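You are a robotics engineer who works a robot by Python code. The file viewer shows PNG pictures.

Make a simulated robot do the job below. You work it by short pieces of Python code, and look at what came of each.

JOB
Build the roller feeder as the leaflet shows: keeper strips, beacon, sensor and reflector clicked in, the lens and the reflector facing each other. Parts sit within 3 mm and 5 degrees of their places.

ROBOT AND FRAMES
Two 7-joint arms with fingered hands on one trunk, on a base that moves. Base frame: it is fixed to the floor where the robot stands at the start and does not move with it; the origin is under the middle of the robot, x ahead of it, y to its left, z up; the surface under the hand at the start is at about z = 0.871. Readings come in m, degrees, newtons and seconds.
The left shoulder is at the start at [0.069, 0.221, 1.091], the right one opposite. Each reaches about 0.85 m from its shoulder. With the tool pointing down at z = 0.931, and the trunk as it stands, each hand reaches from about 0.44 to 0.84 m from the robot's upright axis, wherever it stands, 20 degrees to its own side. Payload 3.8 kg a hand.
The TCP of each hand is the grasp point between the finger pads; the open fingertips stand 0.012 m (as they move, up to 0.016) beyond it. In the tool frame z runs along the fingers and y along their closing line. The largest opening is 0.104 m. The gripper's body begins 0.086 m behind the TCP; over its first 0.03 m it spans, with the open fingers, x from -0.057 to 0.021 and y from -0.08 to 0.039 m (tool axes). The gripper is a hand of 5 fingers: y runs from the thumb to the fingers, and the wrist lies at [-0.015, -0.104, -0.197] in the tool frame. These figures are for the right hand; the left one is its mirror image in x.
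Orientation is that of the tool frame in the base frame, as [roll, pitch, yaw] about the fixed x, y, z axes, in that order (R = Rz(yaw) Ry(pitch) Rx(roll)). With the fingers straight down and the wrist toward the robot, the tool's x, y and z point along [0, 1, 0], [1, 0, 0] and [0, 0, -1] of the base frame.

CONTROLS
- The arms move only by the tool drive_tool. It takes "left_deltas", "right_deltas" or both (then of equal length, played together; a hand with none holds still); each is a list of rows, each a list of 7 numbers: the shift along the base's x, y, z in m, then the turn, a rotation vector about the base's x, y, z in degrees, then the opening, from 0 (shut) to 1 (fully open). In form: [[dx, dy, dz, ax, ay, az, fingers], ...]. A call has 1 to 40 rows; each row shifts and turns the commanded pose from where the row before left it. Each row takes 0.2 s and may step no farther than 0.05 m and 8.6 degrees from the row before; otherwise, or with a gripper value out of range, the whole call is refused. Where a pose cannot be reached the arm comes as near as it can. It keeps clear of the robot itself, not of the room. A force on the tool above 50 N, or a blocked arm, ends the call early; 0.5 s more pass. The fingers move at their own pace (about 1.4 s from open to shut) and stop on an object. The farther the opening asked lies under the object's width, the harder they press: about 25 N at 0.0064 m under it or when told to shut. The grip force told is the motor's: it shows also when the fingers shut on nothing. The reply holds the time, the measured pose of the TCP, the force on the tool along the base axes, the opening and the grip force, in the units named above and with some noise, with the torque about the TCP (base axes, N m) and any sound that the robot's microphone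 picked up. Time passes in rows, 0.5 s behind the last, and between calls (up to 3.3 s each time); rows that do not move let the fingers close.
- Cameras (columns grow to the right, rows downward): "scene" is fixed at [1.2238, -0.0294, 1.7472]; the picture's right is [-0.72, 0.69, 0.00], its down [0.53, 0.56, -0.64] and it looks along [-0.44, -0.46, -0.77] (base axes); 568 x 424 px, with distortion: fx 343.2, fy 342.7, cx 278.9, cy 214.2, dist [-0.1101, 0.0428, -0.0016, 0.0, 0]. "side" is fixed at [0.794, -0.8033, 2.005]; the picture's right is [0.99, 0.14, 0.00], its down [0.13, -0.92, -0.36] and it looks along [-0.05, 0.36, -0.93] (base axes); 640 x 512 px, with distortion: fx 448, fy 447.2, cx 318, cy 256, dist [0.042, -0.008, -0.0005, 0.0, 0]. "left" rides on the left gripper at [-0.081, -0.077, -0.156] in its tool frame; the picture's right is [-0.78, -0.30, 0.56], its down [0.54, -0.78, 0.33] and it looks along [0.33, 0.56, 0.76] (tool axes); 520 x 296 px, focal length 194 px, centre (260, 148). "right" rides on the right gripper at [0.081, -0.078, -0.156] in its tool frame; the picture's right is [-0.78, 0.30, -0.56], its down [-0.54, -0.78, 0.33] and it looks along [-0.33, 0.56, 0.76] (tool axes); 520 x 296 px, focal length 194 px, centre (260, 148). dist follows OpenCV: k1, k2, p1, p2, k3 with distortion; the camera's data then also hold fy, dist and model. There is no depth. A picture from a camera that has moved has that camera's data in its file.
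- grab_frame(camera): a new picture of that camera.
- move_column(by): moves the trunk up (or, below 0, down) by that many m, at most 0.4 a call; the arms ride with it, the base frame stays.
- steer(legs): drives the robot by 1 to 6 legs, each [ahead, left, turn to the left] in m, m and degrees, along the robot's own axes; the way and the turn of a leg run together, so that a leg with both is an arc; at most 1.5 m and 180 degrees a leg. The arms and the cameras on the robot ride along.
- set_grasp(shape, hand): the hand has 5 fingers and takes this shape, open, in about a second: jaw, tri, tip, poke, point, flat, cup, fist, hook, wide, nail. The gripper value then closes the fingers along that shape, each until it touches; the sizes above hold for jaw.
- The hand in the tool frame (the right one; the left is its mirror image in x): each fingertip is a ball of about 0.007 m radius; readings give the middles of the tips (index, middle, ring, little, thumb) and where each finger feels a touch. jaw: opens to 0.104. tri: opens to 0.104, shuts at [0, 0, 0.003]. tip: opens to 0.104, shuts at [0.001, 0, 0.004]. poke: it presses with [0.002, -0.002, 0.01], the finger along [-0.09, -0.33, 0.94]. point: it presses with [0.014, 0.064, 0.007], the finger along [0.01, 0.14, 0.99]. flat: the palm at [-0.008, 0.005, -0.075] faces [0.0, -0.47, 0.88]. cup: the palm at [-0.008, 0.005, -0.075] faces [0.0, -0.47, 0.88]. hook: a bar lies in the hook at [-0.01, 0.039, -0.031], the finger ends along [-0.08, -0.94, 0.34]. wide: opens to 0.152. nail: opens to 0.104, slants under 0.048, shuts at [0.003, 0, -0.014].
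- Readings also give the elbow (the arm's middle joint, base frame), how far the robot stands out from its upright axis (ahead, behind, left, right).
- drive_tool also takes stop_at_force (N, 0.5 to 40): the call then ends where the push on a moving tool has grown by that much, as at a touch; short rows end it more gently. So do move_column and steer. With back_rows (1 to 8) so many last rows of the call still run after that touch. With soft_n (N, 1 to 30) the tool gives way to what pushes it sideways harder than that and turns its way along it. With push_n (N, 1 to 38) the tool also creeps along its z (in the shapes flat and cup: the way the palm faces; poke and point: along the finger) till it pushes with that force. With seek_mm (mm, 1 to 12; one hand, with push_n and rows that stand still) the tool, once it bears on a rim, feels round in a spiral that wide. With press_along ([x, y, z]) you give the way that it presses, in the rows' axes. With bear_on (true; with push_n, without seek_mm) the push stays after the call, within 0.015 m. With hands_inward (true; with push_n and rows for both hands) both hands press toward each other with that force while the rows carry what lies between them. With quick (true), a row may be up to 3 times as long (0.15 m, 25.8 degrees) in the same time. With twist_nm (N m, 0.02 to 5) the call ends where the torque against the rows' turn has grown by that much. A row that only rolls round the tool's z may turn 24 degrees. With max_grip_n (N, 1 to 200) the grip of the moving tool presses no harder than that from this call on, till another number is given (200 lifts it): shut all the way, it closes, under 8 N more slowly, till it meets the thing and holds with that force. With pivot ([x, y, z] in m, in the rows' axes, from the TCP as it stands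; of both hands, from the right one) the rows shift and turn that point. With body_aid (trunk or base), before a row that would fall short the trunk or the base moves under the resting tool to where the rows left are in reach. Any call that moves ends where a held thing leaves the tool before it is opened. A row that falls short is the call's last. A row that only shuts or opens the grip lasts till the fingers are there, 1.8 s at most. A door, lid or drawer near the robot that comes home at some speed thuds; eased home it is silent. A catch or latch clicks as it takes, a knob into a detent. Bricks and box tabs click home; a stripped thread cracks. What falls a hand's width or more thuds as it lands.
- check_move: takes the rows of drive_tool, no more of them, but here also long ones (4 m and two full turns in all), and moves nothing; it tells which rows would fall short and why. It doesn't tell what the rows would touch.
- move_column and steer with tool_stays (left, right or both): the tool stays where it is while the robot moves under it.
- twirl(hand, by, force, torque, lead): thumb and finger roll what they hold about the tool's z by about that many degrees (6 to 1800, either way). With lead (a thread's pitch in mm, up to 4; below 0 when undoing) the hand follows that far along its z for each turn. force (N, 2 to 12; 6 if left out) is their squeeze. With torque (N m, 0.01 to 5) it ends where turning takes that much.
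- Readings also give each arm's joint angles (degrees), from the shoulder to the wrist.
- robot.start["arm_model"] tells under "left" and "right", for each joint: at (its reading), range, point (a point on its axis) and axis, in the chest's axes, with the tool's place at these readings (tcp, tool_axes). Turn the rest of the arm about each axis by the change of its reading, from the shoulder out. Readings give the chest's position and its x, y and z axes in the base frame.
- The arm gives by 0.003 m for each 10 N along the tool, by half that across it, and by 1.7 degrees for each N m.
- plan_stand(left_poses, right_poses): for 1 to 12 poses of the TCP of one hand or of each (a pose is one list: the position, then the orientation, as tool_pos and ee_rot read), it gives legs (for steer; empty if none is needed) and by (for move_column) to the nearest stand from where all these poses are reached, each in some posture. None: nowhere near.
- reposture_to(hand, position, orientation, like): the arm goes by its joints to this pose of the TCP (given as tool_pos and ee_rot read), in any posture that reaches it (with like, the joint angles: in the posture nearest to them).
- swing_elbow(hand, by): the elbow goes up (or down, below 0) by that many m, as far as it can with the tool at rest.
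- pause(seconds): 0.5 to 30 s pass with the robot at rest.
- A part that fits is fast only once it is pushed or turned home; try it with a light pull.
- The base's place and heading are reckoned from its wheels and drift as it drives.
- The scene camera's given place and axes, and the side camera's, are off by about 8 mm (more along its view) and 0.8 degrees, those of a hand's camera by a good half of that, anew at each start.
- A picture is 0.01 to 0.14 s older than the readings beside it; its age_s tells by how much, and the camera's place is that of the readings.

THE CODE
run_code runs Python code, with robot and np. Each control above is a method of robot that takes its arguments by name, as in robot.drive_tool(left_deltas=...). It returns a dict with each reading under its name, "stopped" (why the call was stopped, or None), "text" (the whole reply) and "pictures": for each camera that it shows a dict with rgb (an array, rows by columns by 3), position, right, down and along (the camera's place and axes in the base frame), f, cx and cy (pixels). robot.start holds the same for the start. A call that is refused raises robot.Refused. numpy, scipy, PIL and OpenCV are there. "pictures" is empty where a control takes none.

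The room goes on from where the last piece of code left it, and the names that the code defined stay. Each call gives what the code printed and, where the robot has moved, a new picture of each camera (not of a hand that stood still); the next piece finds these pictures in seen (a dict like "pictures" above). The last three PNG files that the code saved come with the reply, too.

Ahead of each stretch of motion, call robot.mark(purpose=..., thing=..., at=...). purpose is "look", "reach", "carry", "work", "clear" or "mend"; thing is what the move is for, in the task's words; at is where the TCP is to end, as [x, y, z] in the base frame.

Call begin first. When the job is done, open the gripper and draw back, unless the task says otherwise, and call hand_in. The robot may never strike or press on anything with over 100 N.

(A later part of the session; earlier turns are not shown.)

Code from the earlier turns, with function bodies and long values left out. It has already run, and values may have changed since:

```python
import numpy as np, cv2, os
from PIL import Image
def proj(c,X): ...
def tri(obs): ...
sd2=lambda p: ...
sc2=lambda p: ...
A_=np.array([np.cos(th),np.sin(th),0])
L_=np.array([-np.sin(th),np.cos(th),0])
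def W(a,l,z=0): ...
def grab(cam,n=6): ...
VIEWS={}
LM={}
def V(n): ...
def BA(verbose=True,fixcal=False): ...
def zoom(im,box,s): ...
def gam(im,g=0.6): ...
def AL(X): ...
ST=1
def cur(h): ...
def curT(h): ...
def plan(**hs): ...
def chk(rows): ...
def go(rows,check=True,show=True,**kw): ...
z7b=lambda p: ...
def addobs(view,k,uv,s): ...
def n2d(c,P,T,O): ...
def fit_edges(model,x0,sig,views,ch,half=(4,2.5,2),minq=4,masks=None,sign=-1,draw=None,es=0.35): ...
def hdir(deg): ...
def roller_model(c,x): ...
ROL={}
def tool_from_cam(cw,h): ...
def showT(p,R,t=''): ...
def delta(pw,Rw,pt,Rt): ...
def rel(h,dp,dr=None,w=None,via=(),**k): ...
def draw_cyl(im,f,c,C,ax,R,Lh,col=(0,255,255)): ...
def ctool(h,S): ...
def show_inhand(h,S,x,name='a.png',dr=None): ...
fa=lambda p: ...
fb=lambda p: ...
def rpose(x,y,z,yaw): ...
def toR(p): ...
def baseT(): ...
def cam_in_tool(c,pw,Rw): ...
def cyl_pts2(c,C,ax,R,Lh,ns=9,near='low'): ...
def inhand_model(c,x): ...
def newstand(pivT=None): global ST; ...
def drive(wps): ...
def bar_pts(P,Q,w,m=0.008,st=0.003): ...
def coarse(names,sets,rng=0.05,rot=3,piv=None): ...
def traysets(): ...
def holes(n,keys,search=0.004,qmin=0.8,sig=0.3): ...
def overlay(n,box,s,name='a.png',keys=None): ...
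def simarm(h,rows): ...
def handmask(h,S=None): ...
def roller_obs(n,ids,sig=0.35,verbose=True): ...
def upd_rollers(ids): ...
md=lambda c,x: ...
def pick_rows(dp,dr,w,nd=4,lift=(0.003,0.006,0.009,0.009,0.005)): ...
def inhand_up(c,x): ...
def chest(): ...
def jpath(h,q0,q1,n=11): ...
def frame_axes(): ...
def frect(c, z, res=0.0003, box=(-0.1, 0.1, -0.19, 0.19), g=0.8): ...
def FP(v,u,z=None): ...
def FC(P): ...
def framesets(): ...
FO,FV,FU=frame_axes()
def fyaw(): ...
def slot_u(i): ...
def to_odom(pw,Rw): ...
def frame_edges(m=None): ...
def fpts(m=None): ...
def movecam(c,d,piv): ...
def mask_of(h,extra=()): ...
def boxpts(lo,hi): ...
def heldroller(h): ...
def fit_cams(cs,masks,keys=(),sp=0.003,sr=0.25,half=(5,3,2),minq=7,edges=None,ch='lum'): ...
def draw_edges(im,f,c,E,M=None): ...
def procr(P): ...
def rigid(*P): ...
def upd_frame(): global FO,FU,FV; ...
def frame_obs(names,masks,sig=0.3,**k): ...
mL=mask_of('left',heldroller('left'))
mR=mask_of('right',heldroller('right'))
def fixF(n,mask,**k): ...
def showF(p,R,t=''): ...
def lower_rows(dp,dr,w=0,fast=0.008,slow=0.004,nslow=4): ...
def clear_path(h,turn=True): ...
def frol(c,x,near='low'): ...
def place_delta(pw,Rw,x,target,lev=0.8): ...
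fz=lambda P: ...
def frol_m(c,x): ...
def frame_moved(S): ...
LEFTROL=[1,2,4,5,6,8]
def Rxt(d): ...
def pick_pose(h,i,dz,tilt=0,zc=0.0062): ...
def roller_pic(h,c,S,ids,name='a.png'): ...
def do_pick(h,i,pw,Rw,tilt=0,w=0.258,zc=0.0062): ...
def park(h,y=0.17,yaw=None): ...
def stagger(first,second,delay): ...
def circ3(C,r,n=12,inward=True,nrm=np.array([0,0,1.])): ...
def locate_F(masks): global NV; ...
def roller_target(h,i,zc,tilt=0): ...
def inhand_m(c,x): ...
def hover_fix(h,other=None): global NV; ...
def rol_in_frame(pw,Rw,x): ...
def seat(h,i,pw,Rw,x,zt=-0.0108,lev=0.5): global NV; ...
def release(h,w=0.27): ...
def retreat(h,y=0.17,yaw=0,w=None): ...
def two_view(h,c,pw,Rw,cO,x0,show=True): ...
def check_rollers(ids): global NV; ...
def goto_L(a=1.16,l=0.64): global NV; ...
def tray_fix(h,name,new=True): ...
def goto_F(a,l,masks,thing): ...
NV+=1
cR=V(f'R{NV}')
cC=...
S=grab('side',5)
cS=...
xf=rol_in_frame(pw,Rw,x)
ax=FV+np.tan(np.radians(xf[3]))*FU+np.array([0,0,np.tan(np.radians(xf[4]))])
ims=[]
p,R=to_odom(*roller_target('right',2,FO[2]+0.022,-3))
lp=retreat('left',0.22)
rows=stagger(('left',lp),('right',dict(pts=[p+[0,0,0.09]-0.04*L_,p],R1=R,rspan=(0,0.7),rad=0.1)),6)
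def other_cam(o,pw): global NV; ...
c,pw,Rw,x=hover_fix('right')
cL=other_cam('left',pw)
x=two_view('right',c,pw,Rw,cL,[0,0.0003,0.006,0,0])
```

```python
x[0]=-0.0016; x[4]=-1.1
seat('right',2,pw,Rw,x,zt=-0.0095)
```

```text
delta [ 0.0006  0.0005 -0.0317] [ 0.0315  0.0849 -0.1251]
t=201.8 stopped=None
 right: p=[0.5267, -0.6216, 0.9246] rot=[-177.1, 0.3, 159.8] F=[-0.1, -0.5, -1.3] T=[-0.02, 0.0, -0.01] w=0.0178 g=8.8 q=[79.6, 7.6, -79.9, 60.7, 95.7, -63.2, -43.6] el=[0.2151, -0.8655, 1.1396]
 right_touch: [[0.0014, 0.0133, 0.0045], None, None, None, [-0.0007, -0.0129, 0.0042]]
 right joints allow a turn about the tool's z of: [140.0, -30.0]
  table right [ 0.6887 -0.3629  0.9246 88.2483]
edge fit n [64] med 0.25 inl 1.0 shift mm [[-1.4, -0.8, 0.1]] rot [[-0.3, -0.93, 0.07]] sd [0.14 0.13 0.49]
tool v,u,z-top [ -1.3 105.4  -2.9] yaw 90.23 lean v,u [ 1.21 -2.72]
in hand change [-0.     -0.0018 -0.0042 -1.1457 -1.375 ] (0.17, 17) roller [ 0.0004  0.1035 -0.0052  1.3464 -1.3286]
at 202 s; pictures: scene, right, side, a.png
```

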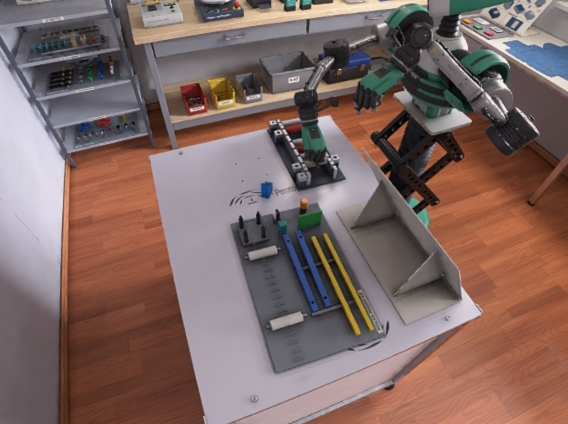

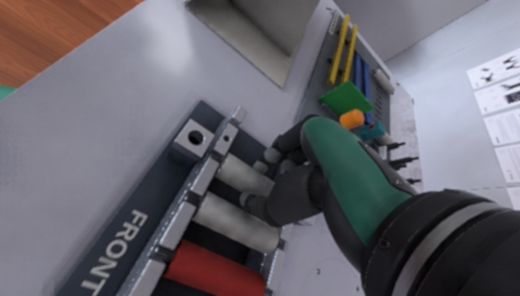

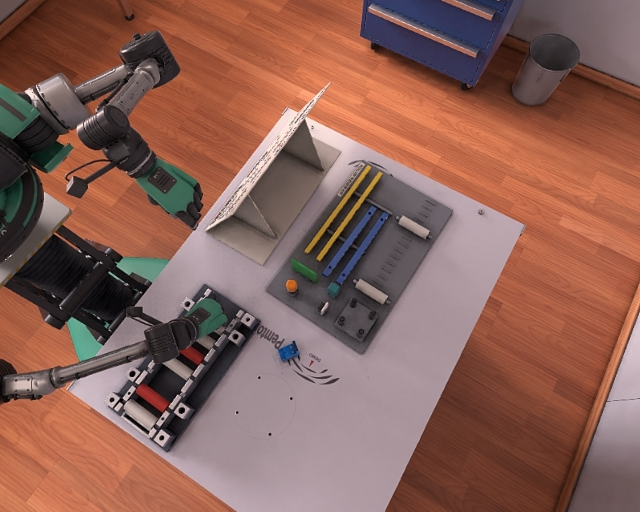

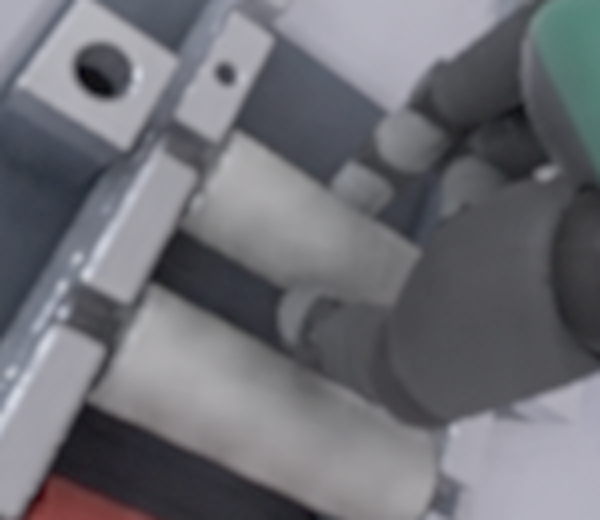

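```python
release('right')
r=go(plan(right=retreat('right')))
check_rollers([2,3,4,5,7,8])
ns=goto_L(1.16,0.635)
S=V('L3')
PP={'pA':[(z7b((115,708)),z7b((255,812))),sd2((748,1265)),sc2((165,208))],
    'pB':[(z7b((277,566)),z7b((405,690))),sd2((610,1178)),sc2((305,173))],
    'pC':[(z7b((343,712)),z7b((472,828))),sd2((697,1052)),sc2((348,287))],
    'pD':[(z7b((162,860)),z7b((305,952))),sd2((832,1140)),sc2((202,322))]}
for k,(l,s,c_) in PP.items():
    X,e=tri([(V('L3'),l[0]),(V('side'),s),(V('scene'),c_)]); LM[k]=X; print(k,AL(X),e)
```

```text
t=204.1 stopped=None
 right joints allow a turn about the tool's z of: [150.0, -30.0]
17 rows: every row is in reach
t=207.9 stopped=None
 right: p=[0.3596, -0.8497, 1.1987] rot=[-179.9, -0.1, 69.9] F=[0.1, 0.5, 0.2] T=[-0.01, -0.03, -0.01] w=0.027 g=0.1 q=[112.4, 57.2, -74.4, 118.9, 80.7, -94.0, 59.9] el=[0.0348, -1.0339, 1.2682]
 right joints allow a turn about the tool's z of: [130.0, -160.0]
  table right [ 0.6024 -0.6322  1.1987 -1.6364]
edge fit n [312] med 0.12 inl 1.0 shift mm [[-0.7, 0.3, -0.7]] rot [[-0.03, 0.11, 0.04]] sd [0.8  0.47 0.66]
edge fit n [380] med 0.12 inl 1.0 shift mm [[-1.1, 2.1, 1.9]] rot [[-0.14, -0.05, 0.05]] sd [1.96 2.7  1.19]
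slot 2 du,z mm -0.4 -9.4 yaw,pitch [0.  0.1] (0.16, 44)
slot 3 du,z mm -0.4 -10.3 yaw,pitch [-0.1 -0.1] (0.16, 44)
slot 4 du,z mm -0.2 -11.4 yaw,pitch [-0.4  0.4] (0.11, 44)
slot 5 du,z mm -0.4 -11.2 yaw,pitch [-0.  -0.1] (0.13, 44)
slot 7 du,z mm -0.5 -11.3 yaw,pitch [-0.1 -0. ] (0.1, 44)
slot 8 du,z mm 0.5 -11.8 yaw,pitch [0.  0.4] (0.06, 28)
legs [[-0.317, 1.071, -34.563], [0.466, 0.881, -54.0]] clear 0.033
t=220.1 stopped=None
 cut short: leg 2
base [  1.1819   0.6608 -90.0365]
coarse shift [0.042  0.0295 1.15  ]
R47 holes []
R47 [(1, [-3.7, -7.9], np.float64(0.1)), (6, [-1.6, -7.2], np.float64(-0.5))]
L47 holes []
L47 [(1, [0.6, -8.3], np.float64(-0.5))]
base [  1.1627   0.6201 -90.7767]
pA [ 1.0158 -0.1963  0.9455] [array([ 0.11, -0.09]), array([-0.22, -0.27]), array([-0.31,  0.08])]
pB [ 0.9608 -0.1944  0.945 ] [array([ 0.1 , -0.18]), array([-0.17, -0.22]), array([-0.29,  0.12])]
pC [ 0.9635 -0.1394  0.9438] [array([0.43, 0.4 ]), array([-0.36, -0.48]), array([-0.57, -0.19])]
pD [ 1.0188 -0.1426  0.9436] [array([0.41, 0.11]), array([-0.33, -0.47]), array([-0.59, -0.1 ])]
at 220 s; pictures: scene, right, left, side, a.png
```

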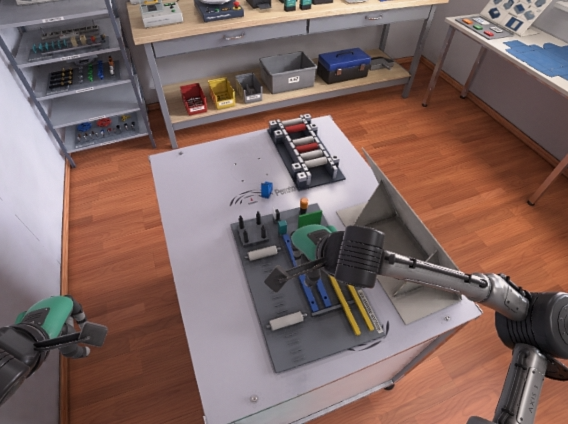

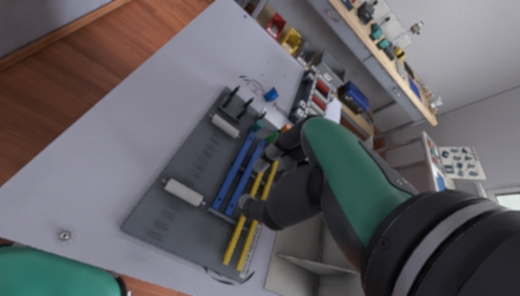

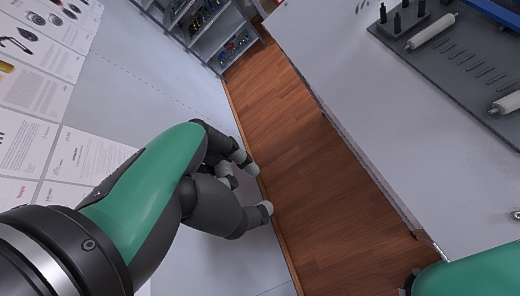

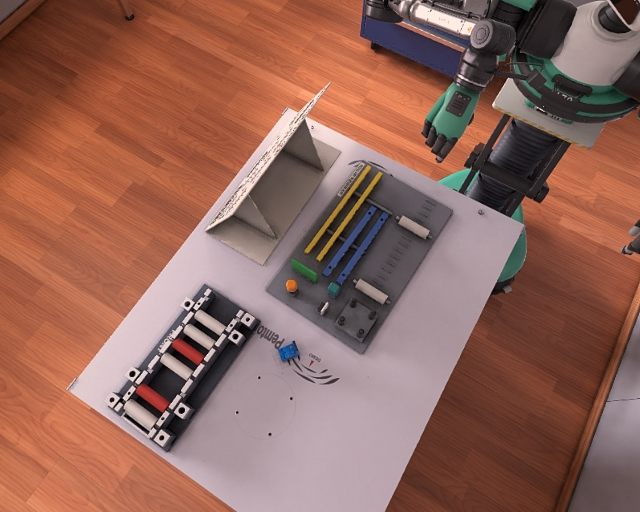

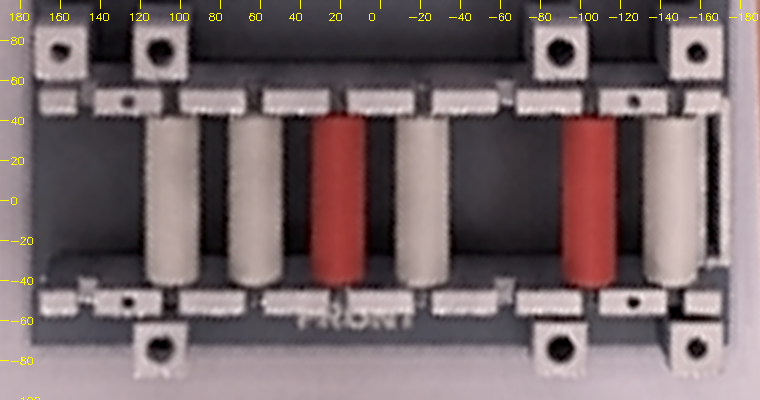

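```python
for n in ns: holes(n,['r1a','r1b','r2a','r2b']); roller_obs(n,LEFTROL)
BA(False); upd_frame(); upd_rollers(LEFTROL); ZROL=np.mean([ROL[i][2] for i in LEFTROL]); print(baseT())
for i in LEFTROL: ROL[i][3]=0.5*ROL[i][3]+0.5*-2.85
p,R=to_odom(*pick_pose('right',1,0.024,10,0.0072))
robot.mark(purpose='reach',thing='white roller',at=list(p-[0,0,0.024]))
rows=plan(right=dict(pts=[p+[0,0,0.11]+0.01*L_,p],R1=R,w=0.305,rspan=(0,0.7),rad=0.08)); simarm('right',rows['right'])
r=go(rows)
NV+=1; c,pw,Rw,S=tray_fix('right',f'R{NV}'); roller_pic('right',c,S,LEFTROL); print(AL(pick_pose('right',1,0,10,0.0072)[0]))
```

```text
R47 holes [('r1a', [0.0, 0.1]), ('r1b', [0.2, -0.1]), ('r2a', [0.2, 0.3]), ('r2b', [0.0, 0.1])]
R47 [(1, [-0.4, -0.5], np.float64(0.4)), (6, [-0.0, 0.2], np.float64(-0.0))]
L47 holes []
L47 [(1, [0.0, -0.3], np.float64(-0.4))]
[  1.1628   0.6199 -90.7658]
 sim right elbow end [0.808 0.332 1.156] min z 1.156 leaflet dist elbow 0.161 forearm 0.161 q [ 84.  31. -92.  69.  45. -48.  58.]
12 rows: every row is in reach
t=223.0 stopped=None
 right: p=[0.9389, -0.423, 0.9207] rot=[170.1, -0.2, -20.6] F=[0.0, 0.4, 0.5] T=[-0.03, 0.0, -0.01] w=0.0294 g=0.1 q=[83.6, 31.0, -90.4, 68.3, 44.8, -48.5, 57.6] el=[0.8907, 0.0266, 1.154]
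 right joints allow a turn about the tool's z of: [70.0, -30.0]
  table right [  0.9887  -0.0827   0.9207 -92.9007]
edge fit n [11] med 0.1 inl 1.0 shift mm [[-0.0, -0.4, 0.3]] rot [[0.0, 0.01, 0.02]] sd [0.95 0.66 0.85]
vis a,l,z [ 0.9892 -0.0824  0.9224] yaw -92.89 lean a,l [-0.36 -9.79]
   read [  0.9887  -0.0827   0.9207 -92.9007]
[ 0.9865 -0.0818  0.8971]
at 223 s; pictures: scene, right, side, a.png
```

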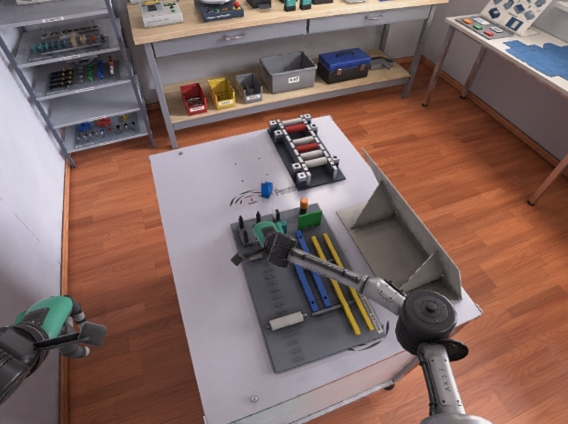

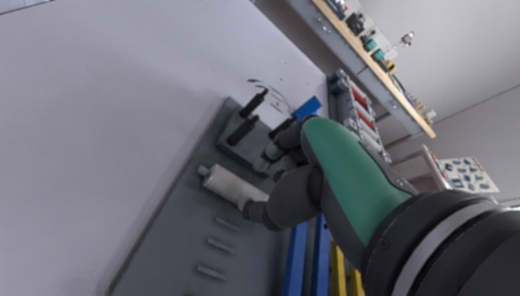

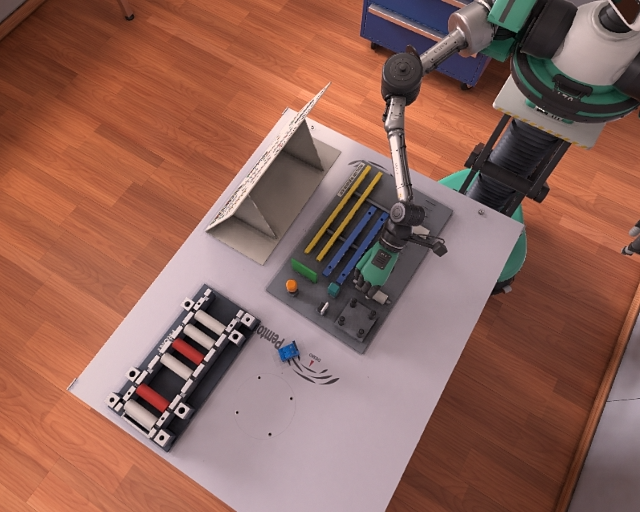

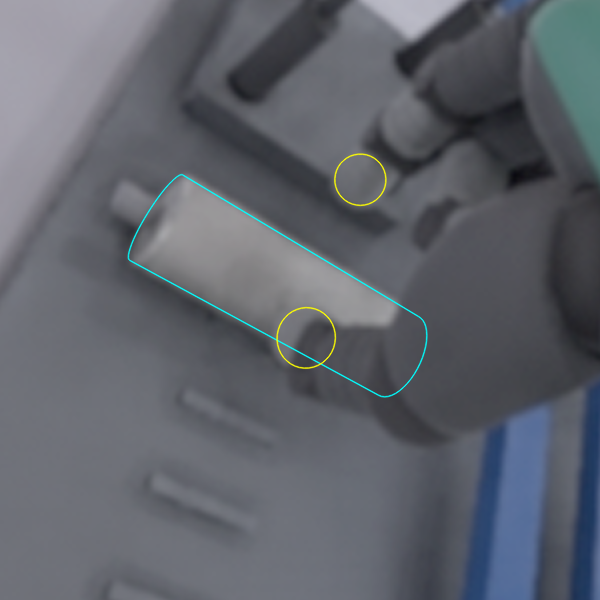

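```python
pw=0.6*pw+0.4*W(*curT('right')[:3])
ok=do_pick('right',1,pw,Rw,tilt=10,w=0.305,zc=0.0070); print(ok)
if ok:
    LEFTROL.remove(1)
    p,R=to_odom(*pick_pose('left',6,0.024))
    pk=park('right',0.26); robot.mark(purpose='carry',thing='white rollers',at=list(pk['pts'][-1]))
    rows=stagger(('right',pk),('left',dict(pts=[p+[0,0,0.07]+0.05*A_,p],R1=R,w=0.305,rspan=(0,0.7),rad=0.1)),10)
    r=go(rows)
    NV+=1; c,pw,Rw,S=tray_fix('left',f'L{NV}'); roller_pic('left',c,S,LEFTROL); print(ROL[6])
```

```text
delta [-0.0022  0.0014 -0.0248] [-0.0961  0.1813  0.1751]
t=225.6 stopped=None
 right: p=[0.9357, -0.4218, 0.8969] rot=[170.1, -0.2, -20.6] F=[-0.1, -0.7, -0.5] T=[0.02, -0.02, -0.03] w=0.0198 g=9.0 q=[81.1, 30.3, -90.6, 66.5, 42.7, -46.2, 58.7] el=[0.8971, 0.0267, 1.1419]
 left_mean force: [0.27, -0.1, 0.0]
 right_mean force: [-0.05, -0.18, 0.06]
 right_touch: [[0.0003, 0.011, 0.0038], None, None, None, [0.0002, -0.0136, 0.0029]]
 right joints allow a turn about the tool's z of: [70.0, -20.0]
  table right [  0.9853  -0.0825   0.8969 -92.9007]
[-0.0004, 0.0156, 0.0045] [-0.0003, -0.0196, 0.0028]
True
24 rows: every row is in reach
t=230.9 stopped=None
 right: p=[0.9299, -0.1497, 1.1991] rot=[180.0, 0.0, 71.6] F=[0.4, 1.0, -0.1] T=[0.05, -0.01, 0.02] w=0.0185 g=9.0 q=[103.3, 61.5, -68.9, 87.0, 125.9, -98.2, -52.3] el=[0.8133, 0.1578, 1.2407]
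 left: p=[1.015, -0.2135, 0.9208] rot=[-180.0, 0.0, -20.1] F=[-0.2, -0.2, -0.1] T=[0.03, 0.0, 0.01] w=0.0288 g=0.1 q=[85.0, -1.1, -94.1, 83.2, 43.6, -82.3, 87.7] el=[1.3909, -0.1714, 1.153]
 right_touch: [[0.0011, 0.0113, 0.0041], None, None, None, [0.0001, -0.0144, 0.0026]]
 left joints allow a turn about the tool's z of: [130.0, -50.0]
 right joints allow a turn about the tool's z of: [220.0, -40.0]
  table right [ 0.8969  0.1749  1.1991 -0.6658]
  table left [  0.9974   0.1401   0.9208 -92.3658]
edge fit n [59] med 0.14 inl 1.0 shift mm [[0.6, 1.0, -0.4]] rot [[-0.13, 0.03, -0.02]] sd [0.23 0.26 0.63]
vis a,l,z [0.9975 0.14   0.9215] yaw -92.4 lean a,l [ 0.23 -0.14]
   read [  0.9974   0.1401   0.9208 -92.3658]
[ 0.9969  0.1378  0.89   -2.7532  0.013   0.0423]
at 231 s; pictures: scene, right, left, side, a.png
```

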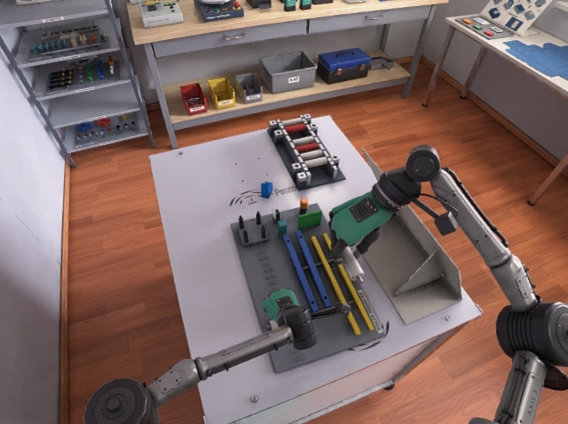

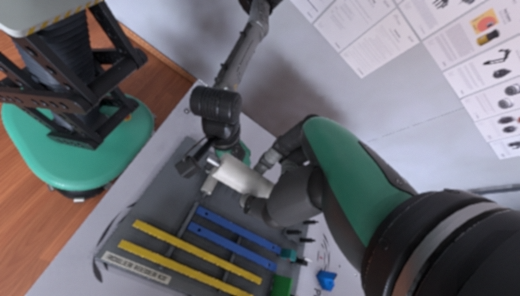

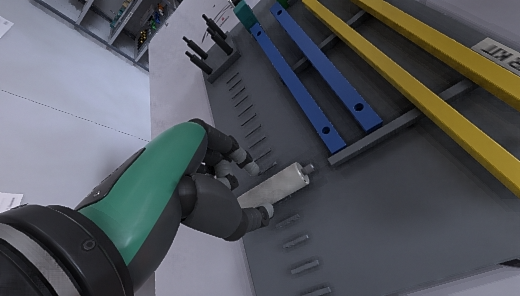

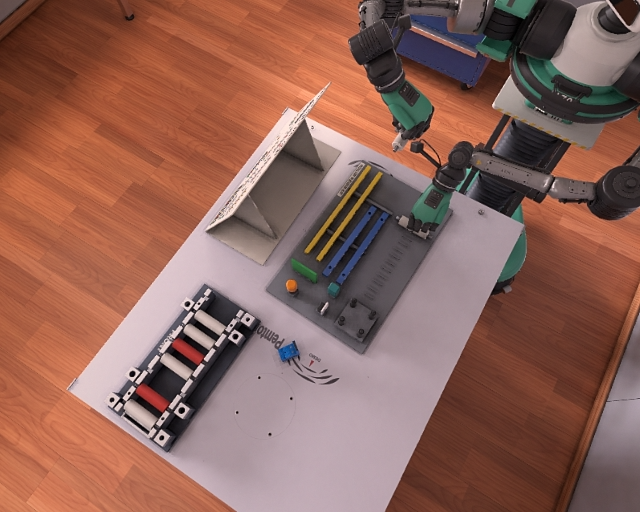

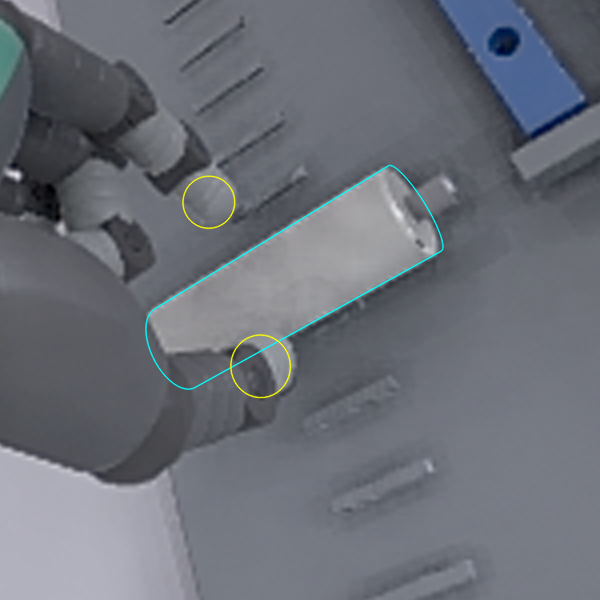

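```python
robot.mark(purpose='reach',thing='white roller',at=list(cur('left')[0]-[0,0,0.025]))
ok=do_pick('left',6,pw,Rw,w=0.305,zc=0.0075); print(ok)
if ok:
    LEFTROL.remove(6)
    pk=park('left'); pk['pts'][0]=pk['pts'][0]+0.03*A_; robot.mark(purpose='carry',thing='white rollers',at=list(pk['pts'][-1]))
    pk['pts'].insert(0,cur('left')[0]+[0,0,0.05])
    r=go(plan(left=pk))
    if r and r['stopped'] is None and r['left_touch'][0] and r['right_touch'][0]:
        ns=goto_F(0.135,-0.445,[mL,mR],'white rollers')
        HOLD={'left':np.array([0.0003,-0.001,0.0062]),'right':np.array([0,-0.001,0.006])}
        p,R=to_odom(*roller_target('left',6,FO[2]+0.022,1))
        rows=plan(left=dict(pts=[p+[0,0,0.08],p],R1=R,rspan=(0,0.7),rad=0.1)); simarm('left',rows['left']); chk(rows)
```

```text
delta [-0.0012 -0.002  -0.024 ] [ 0.2037  0.1715 -0.3578]
t=233.5 stopped=None
 left: p=[1.013, -0.216, 0.8963] rot=[-179.9, 0.0, -20.5] F=[0.0, 0.1, 1.0] T=[0.01, 0.01, -0.01] w=0.0182 g=9.0 q=[82.8, -1.6, -95.5, 81.1, 41.6, -79.8, 87.7] el=[1.3885, -0.1674, 1.1384]
 left_mean force: [0.28, 0.06, 0.27]
 left_touch: [[0.0003, 0.0103, 0.0048], None, None, None, [0.0002, -0.0148, 0.004]]
 right_mean force: [0.08, 0.12, -0.45]
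 right_touch: [[-0.0006, 0.0111, 0.0041], None, None, None, [0.0003, -0.0142, 0.0034]]
 left joints allow a turn about the tool's z of: [120.0, -50.0]
  table left [  0.9962   0.1371   0.8963 -92.7658]
[-0.0004, 0.0162, 0.0042] [-0.0003, -0.0206, 0.0026]
True
19 rows: every row is in reach
t=237.8 stopped=None
 left: p=[1.3374, -0.2872, 1.2019] rot=[-179.9, 0.3, -108.5] F=[0.0, -0.2, -0.7] T=[-0.01, -0.02, 0.01] w=0.017 g=8.9 q=[93.5, 51.8, -57.3, 92.0, 118.1, -95.6, -40.4] el=[1.6529, -0.1642, 1.2248]
 left_touch: [[-0.0002, 0.0117, 0.0055], None, None, None, [0.0005, -0.0143, 0.004]]
 right_touch: [[0.0005, 0.0111, 0.0041], None, None, None, [0.0004, -0.0137, 0.0034]]
 left joints allow a turn about the tool's z of: [70.0, -220.0]
  table left [  1.3269   0.1681   1.2019 179.2336]
legs [[-0.476, -0.88, 54.766], [0.299, -1.072, 34.0]] clear 0.051
t=249.7 stopped=None
 left_touch: [[-0.0001, 0.0113, 0.0057], None, None, None, [0.0, -0.0145, 0.0042]]
 right_touch: [[0.0005, 0.0119, 0.0043], None, None, None, [0.0004, -0.0145, 0.0039]]
 cut short: leg 1
base [ 0.1396 -0.4876 -0.0658]
coarse shift [-0.0235 -0.0165  0.3   ]
edge fit n [167, 135] med 0.19 inl 0.99 shift mm [[0.2, 0.6, -0.9], [1.6, 1.0, -0.6]] rot [[-0.06, -0.09, -0.01], [0.05, 0.07, -0.1]] sd [1.04 0.77 1.1 ]
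base [ 0.1561 -0.4597 -0.3852] stand [-0.0575  0.0218 -0.094 ]
 sim left elbow end [ 0.472 -0.189  1.138] min z 1.138 leaflet dist elbow 0.166 forearm 0.146 q [ 78.  16. -75.  70.  98. -66. -46.]
11 rows: every row is in reach
at 250 s; pictures: scene, right, left, side
```

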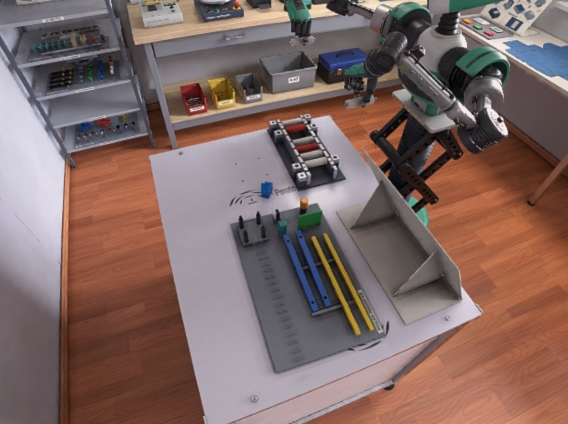

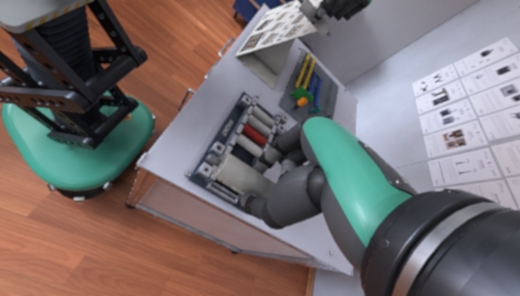

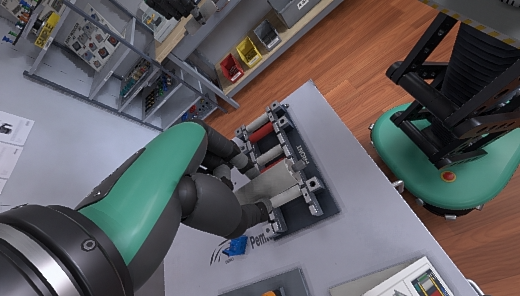

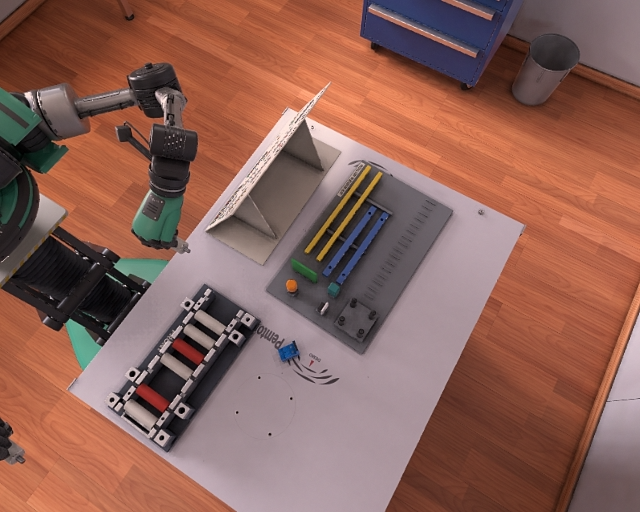

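```python
robot.mark(purpose='carry',thing='white roller',at=list(p-[0,0,0.031]))
r=go(rows,check=False)
c,pw,Rw,x=hover_fix('left'); print(rol_in_frame(pw,Rw,x))
```

```text
t=252.4 stopped=None
 left: p=[0.4871, -0.7757, 0.9549] rot=[179.2, 0.1, -19.5] F=[0.6, 0.0, -1.4] T=[-0.01, 0.06, 0.01] w=0.0184 g=9.5 q=[77.9, 15.9, -74.4, 68.8, 97.6, -66.3, -46.2] el=[0.3863, -0.3848, 1.1363]
 left_touch: [[-0.0011, 0.0101, 0.0051], None, None, None, [0.0, -0.0151, 0.0049]]
 right_touch: [[0.0005, 0.0113, 0.0044], None, None, None, [-0.0005, -0.0143, 0.0029]]
 left joints allow a turn about the tool's z of: [40.0, -180.0]
  table left [  0.6819  -0.5312   0.9549 -92.0838]
edge fit n [110] med 0.15 inl 0.99 shift mm [[-1.9, 0.3, -0.9]] rot [[-0.11, -0.22, 0.1]] sd [0.15 0.16 0.23]
tool v,u,z-top [ -2.6 -62.4  27.1] yaw -90.19 lean v,u [ 0.33 -0.89]
in hand [ 0.0003 -0.003   0.0046  2.2188  1.2447] [0.     0.0006 0.0012 1.0289 1.9872] (0.13, 16)
[-0.0023 -0.0595  0.0225 -2.4174 -0.873 ]
at 252 s; pictures: scene, left, side, a.png
```

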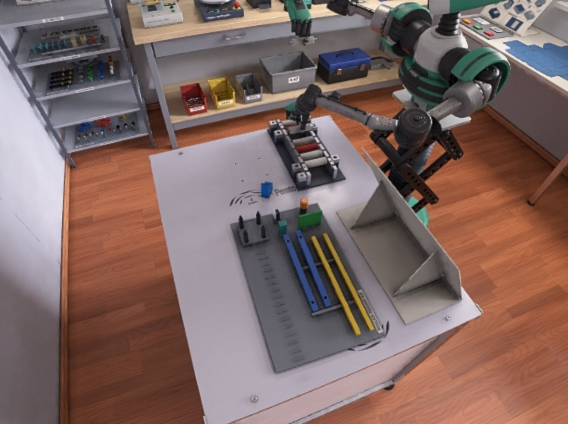

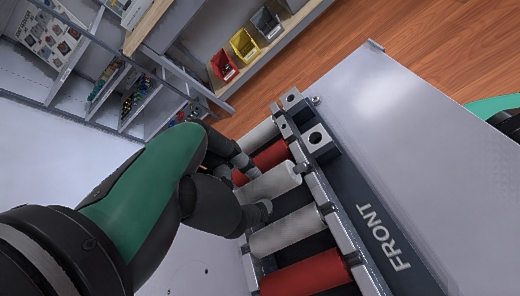

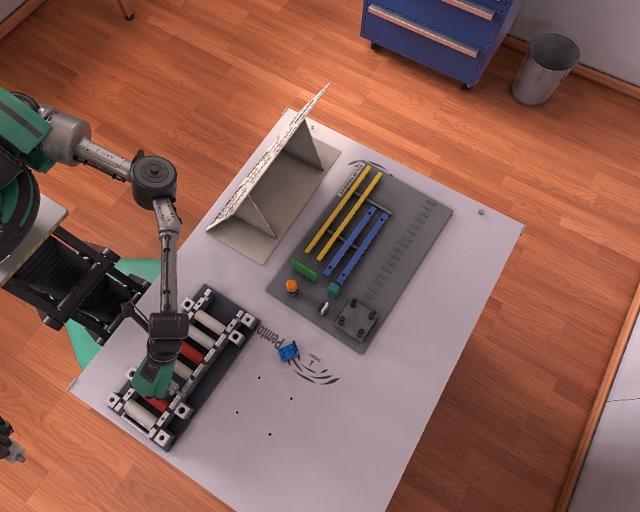

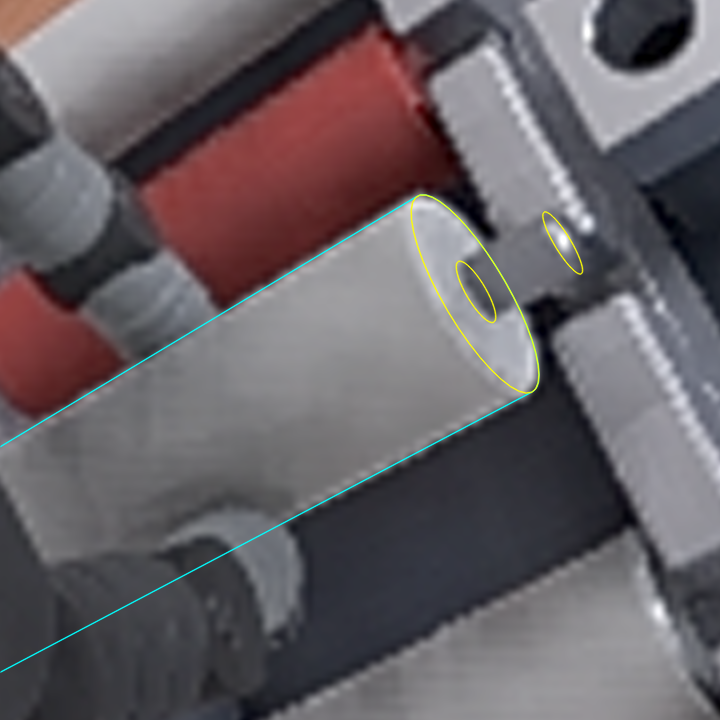

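```python
x[:]=[0.0002,-0.0023,0.006,1.9,0.6]
seat('left',6,pw,Rw,x,zt=-0.009,lev=0.85)
```

```text
delta [ 0.0013 -0.0035 -0.0301] [-0.0686 -0.1861  1.7755]
t=254.3 stopped=None
 left: p=[0.4894, -0.7795, 0.9245] rot=[179.0, -0.2, -17.9] F=[0.2, 0.9, -0.2] T=[0.01, 0.02, -0.07] w=0.0199 g=9.4 q=[75.1, 15.2, -75.1, 67.5, 95.4, -63.1, -46.5] el=[0.3838, -0.3846, 1.1249]
 left_touch: [[0.0006, 0.0101, 0.0057], None, None, None, [-0.0007, -0.0146, 0.0039]]
 right_touch: [[-0.0001, 0.0116, 0.0041], None, None, None, [0.0002, -0.0139, 0.0029]]
 left joints allow a turn about the tool's z of: [40.0, -170.0]
  table left [  0.6852  -0.5341   0.9245 -90.4887]
edge fit n [106] med 0.19 inl 0.97 shift mm [[-0.3, -0.2, -0.5]] rot [[-0.26, -0.33, 0.13]] sd [0.09 0.16 0.24]
tool v,u,z-top [  0.1 -65.1  -3.4] yaw -88.42 lean v,u [ 0.74 -1.01]
in hand change [ 0.     -0.001  -0.0016 -0.2202  1.911 ] (0.12, 16) roller [ 0.0003 -0.0619 -0.0078 -0.1337 -1.7685]
at 254 s; pictures: scene, left, side, a.png
```

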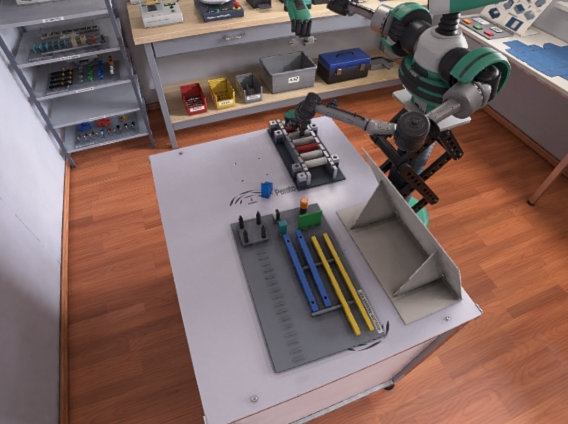

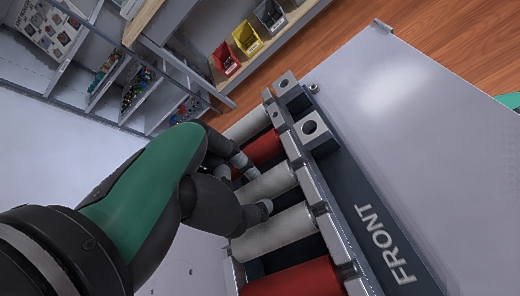

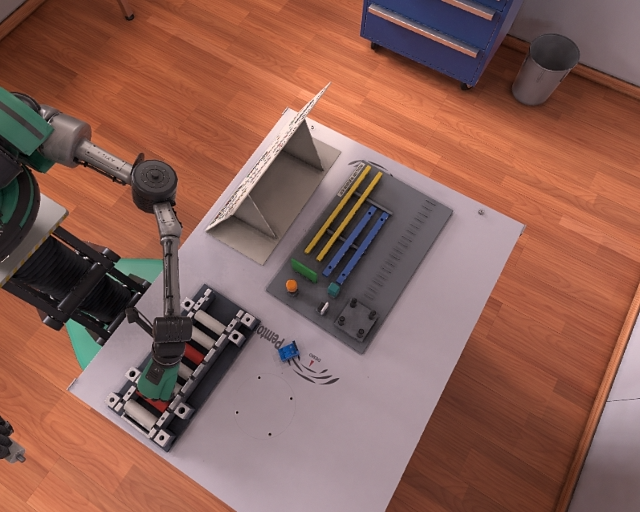

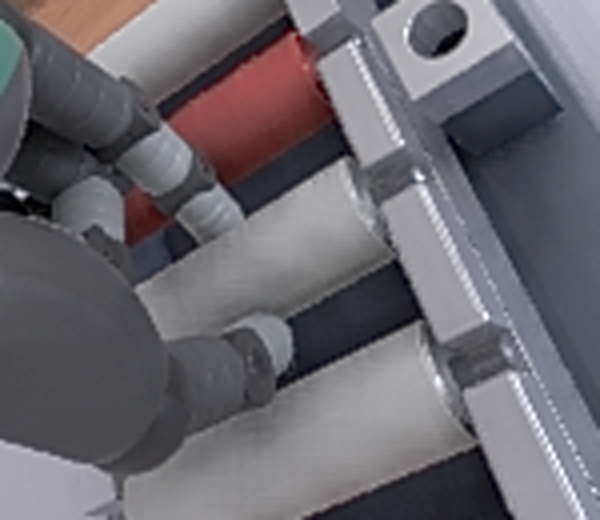

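```python
release('left',0.255)
p,R=to_odom(*roller_target('right',1,FO[2]+0.022,-3))
robot.mark(purpose='carry',thing='white roller',at=list(p-[0,0,0.032]))
lp=retreat('left',0.24,yaw=-90); lp['pts'][0]=cur('left')[0]+[0,0,0.16]; lp['rad']=0.1
rows=stagger(('left',lp),('right',dict(pts=[p+[0,0,0.08]-0.05*L_,p],R1=R,rspan=(0,0.7),rad=0.1)),5)
for h in rows: simarm(h,rows[h])
r=go(rows)
c,pw,Rw,x=hover_fix('right'); cL=other_cam('left',pw)
x=two_view('right',c,pw,Rw,cL,[0,-0.001,0.006,0,0]); print(rol_in_frame(pw,Rw,x))
```

```text
t=256.2 stopped=None
 right_touch: [[0.0002, 0.0124, 0.0043], None, None, None, [-0.0006, -0.0141, 0.0029]]
 left joints allow a turn about the tool's z of: [40.0, -170.0]
 sim left elbow end [ 0.37  -0.008  1.218] min z 1.139 leaflet dist elbow 0.168 forearm 0.149 q [  91.   58.  -54.   89.  119. -101.  -48.]
 sim right elbow end [ 0.478 -0.656  1.176] min z 1.176 leaflet dist elbow 0.529 forearm 0.262 q [ 87.   0. -87.  53. 105. -61. -42.]
19 rows: every row is in reach
t=260.6 stopped=None
 left: p=[0.5105, -0.4585, 1.1997] rot=[179.7, 0.0, -17.5] F=[-0.9, -0.9, -0.1] T=[-0.02, 0.01, -0.03] w=0.0273 g=0.1 q=[90.7, 57.7, -53.7, 88.6, 119.2, -100.6, -47.8] el=[0.3445, -0.1832, 1.2175]
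 right: p=[0.5567, -0.5777, 0.9558] rot=[-177.0, 0.3, 160.9] F=[0.8, -0.1, -0.4] T=[-0.03, -0.04, 0.02] w=0.0197 g=8.7 q=[86.0, 0.8, -85.5, 53.8, 102.5, -61.6, -41.9] el=[0.2517, -0.8338, 1.1721]
 right_touch: [[-0.0004, 0.0116, 0.0045], None, None, None, [-0.0004, -0.014, 0.0033]]
 left joints allow a turn about the tool's z of: [60.0, -220.0]
 right joints allow a turn about the tool's z of: [120.0, -20.0]
  table left [  0.6093  -0.2215   1.1997 -90.0852]
  table right [ 0.6891 -0.3214  0.9558 88.299 ]
edge fit n [80] med 0.32 inl 1.0 shift mm [[-0.9, -0.5, 0.0]] rot [[-0.18, -0.42, 0.01]] sd [0.25 0.26 0.65]
tool v,u,z-top [ -2.1 147.4  29.1] yaw 90.3 lean v,u [ 0.74 -2.93]
in hand [ 0.     -0.0007  0.0058 -1.1577  0.1891] [0.     0.0005 0.0011 0.9609 1.9531] (0.06, 8)
edge fit n [170] med 0.16 inl 0.93 shift mm [[0.2, 0.5, -0.7]] rot [[0.02, -0.02, 0.0]] sd [1.09 0.77 1.84]
two view [ 0.     -0.0008  0.0053 -0.7709  0.4114  0.0002] [0.     0.0003 0.0007 0.6226 1.2954 0.0003] (0.14, 23)
[-0.002   0.1463  0.0239  1.1274  1.0995]
at 261 s; pictures: scene, right, left, side, a.png
```

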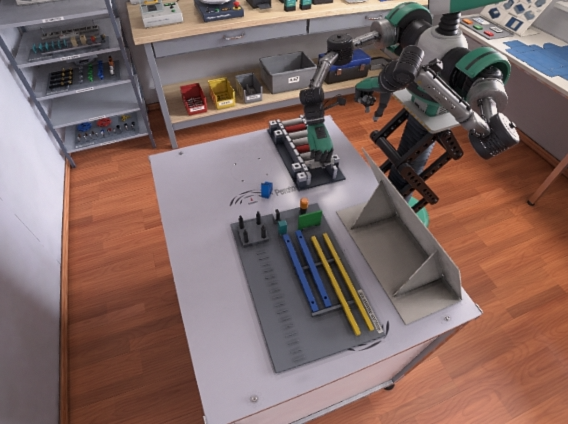

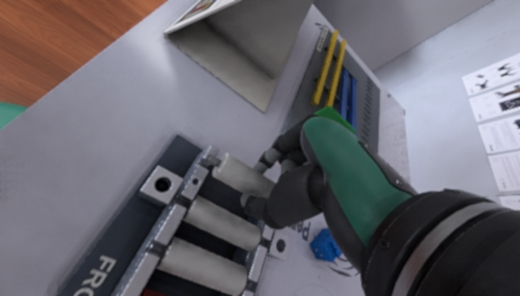

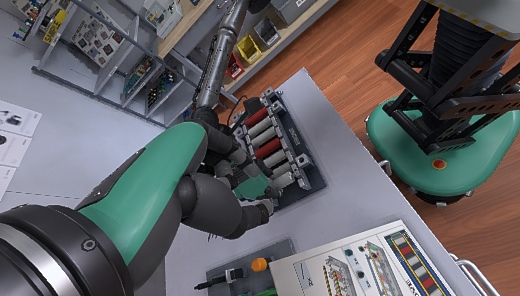

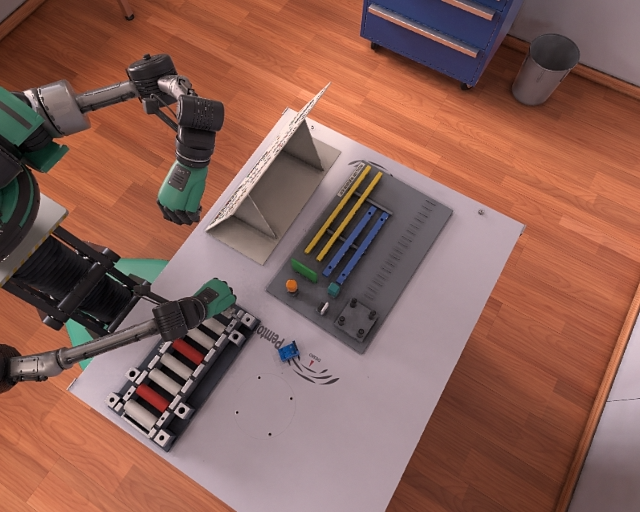

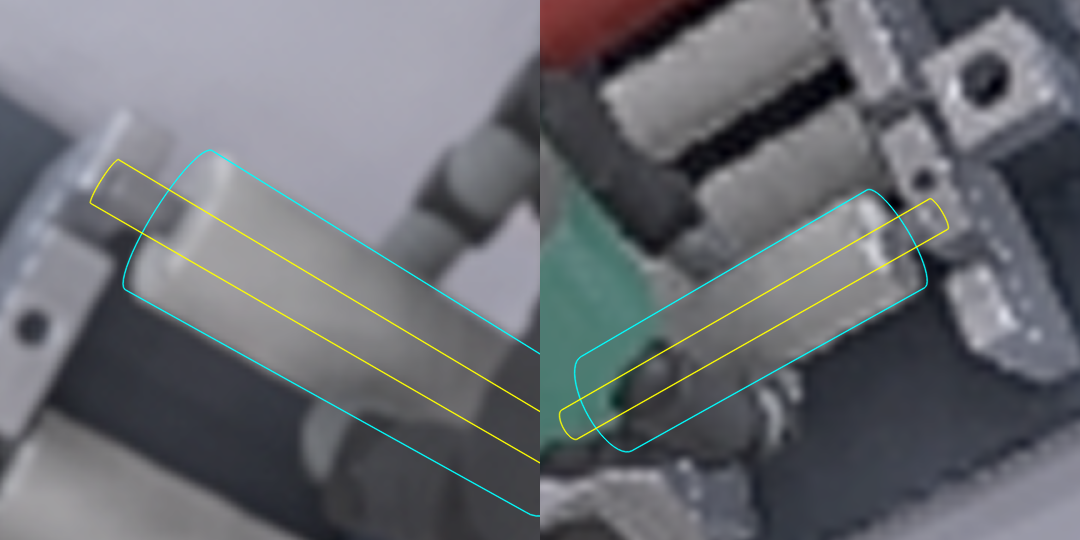

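```python
x[0]=-0.001
seat('right',1,pw,Rw,x,zt=-0.0095,lev=0.6)
```

```text
delta [ 0.0013  0.0003 -0.0334] [ 0.2148  0.6238 -0.6764]
t=262.7 stopped=None
 right: p=[0.5582, -0.5771, 0.9236] rot=[-177.0, -0.7, 160.1] F=[0.4, -0.2, -0.7] T=[0.01, 0.0, 0.02] w=0.0197 g=9.2 q=[83.4, -1.0, -87.9, 49.7, 103.8, -59.1, -44.4] el=[0.2536, -0.8266, 1.1606]
 right_touch: [[0.0003, 0.0123, 0.0037], None, None, None, [-0.0001, -0.0132, 0.0024]]
 right joints allow a turn about the tool's z of: [120.0, -20.0]
  table right [ 0.6903 -0.3204  0.9236 87.5515]
edge fit n [67] med 0.22 inl 0.99 shift mm [[-0.9, -0.9, -1.7]] rot [[-0.21, -0.21, 0.03]] sd [0.15 0.12 0.59]
tool v,u,z-top [ -1.2 147.7  -4.3] yaw 89.46 lean v,u [-0.3 -3.2]
in hand change [ 0.     -0.0001 -0.0006  0.391  -0.1517] (0.11, 7) roller [-0.0002  0.1465 -0.009  -0.1568 -0.0269]
at 263 s; pictures: scene, right, side, a.png
```

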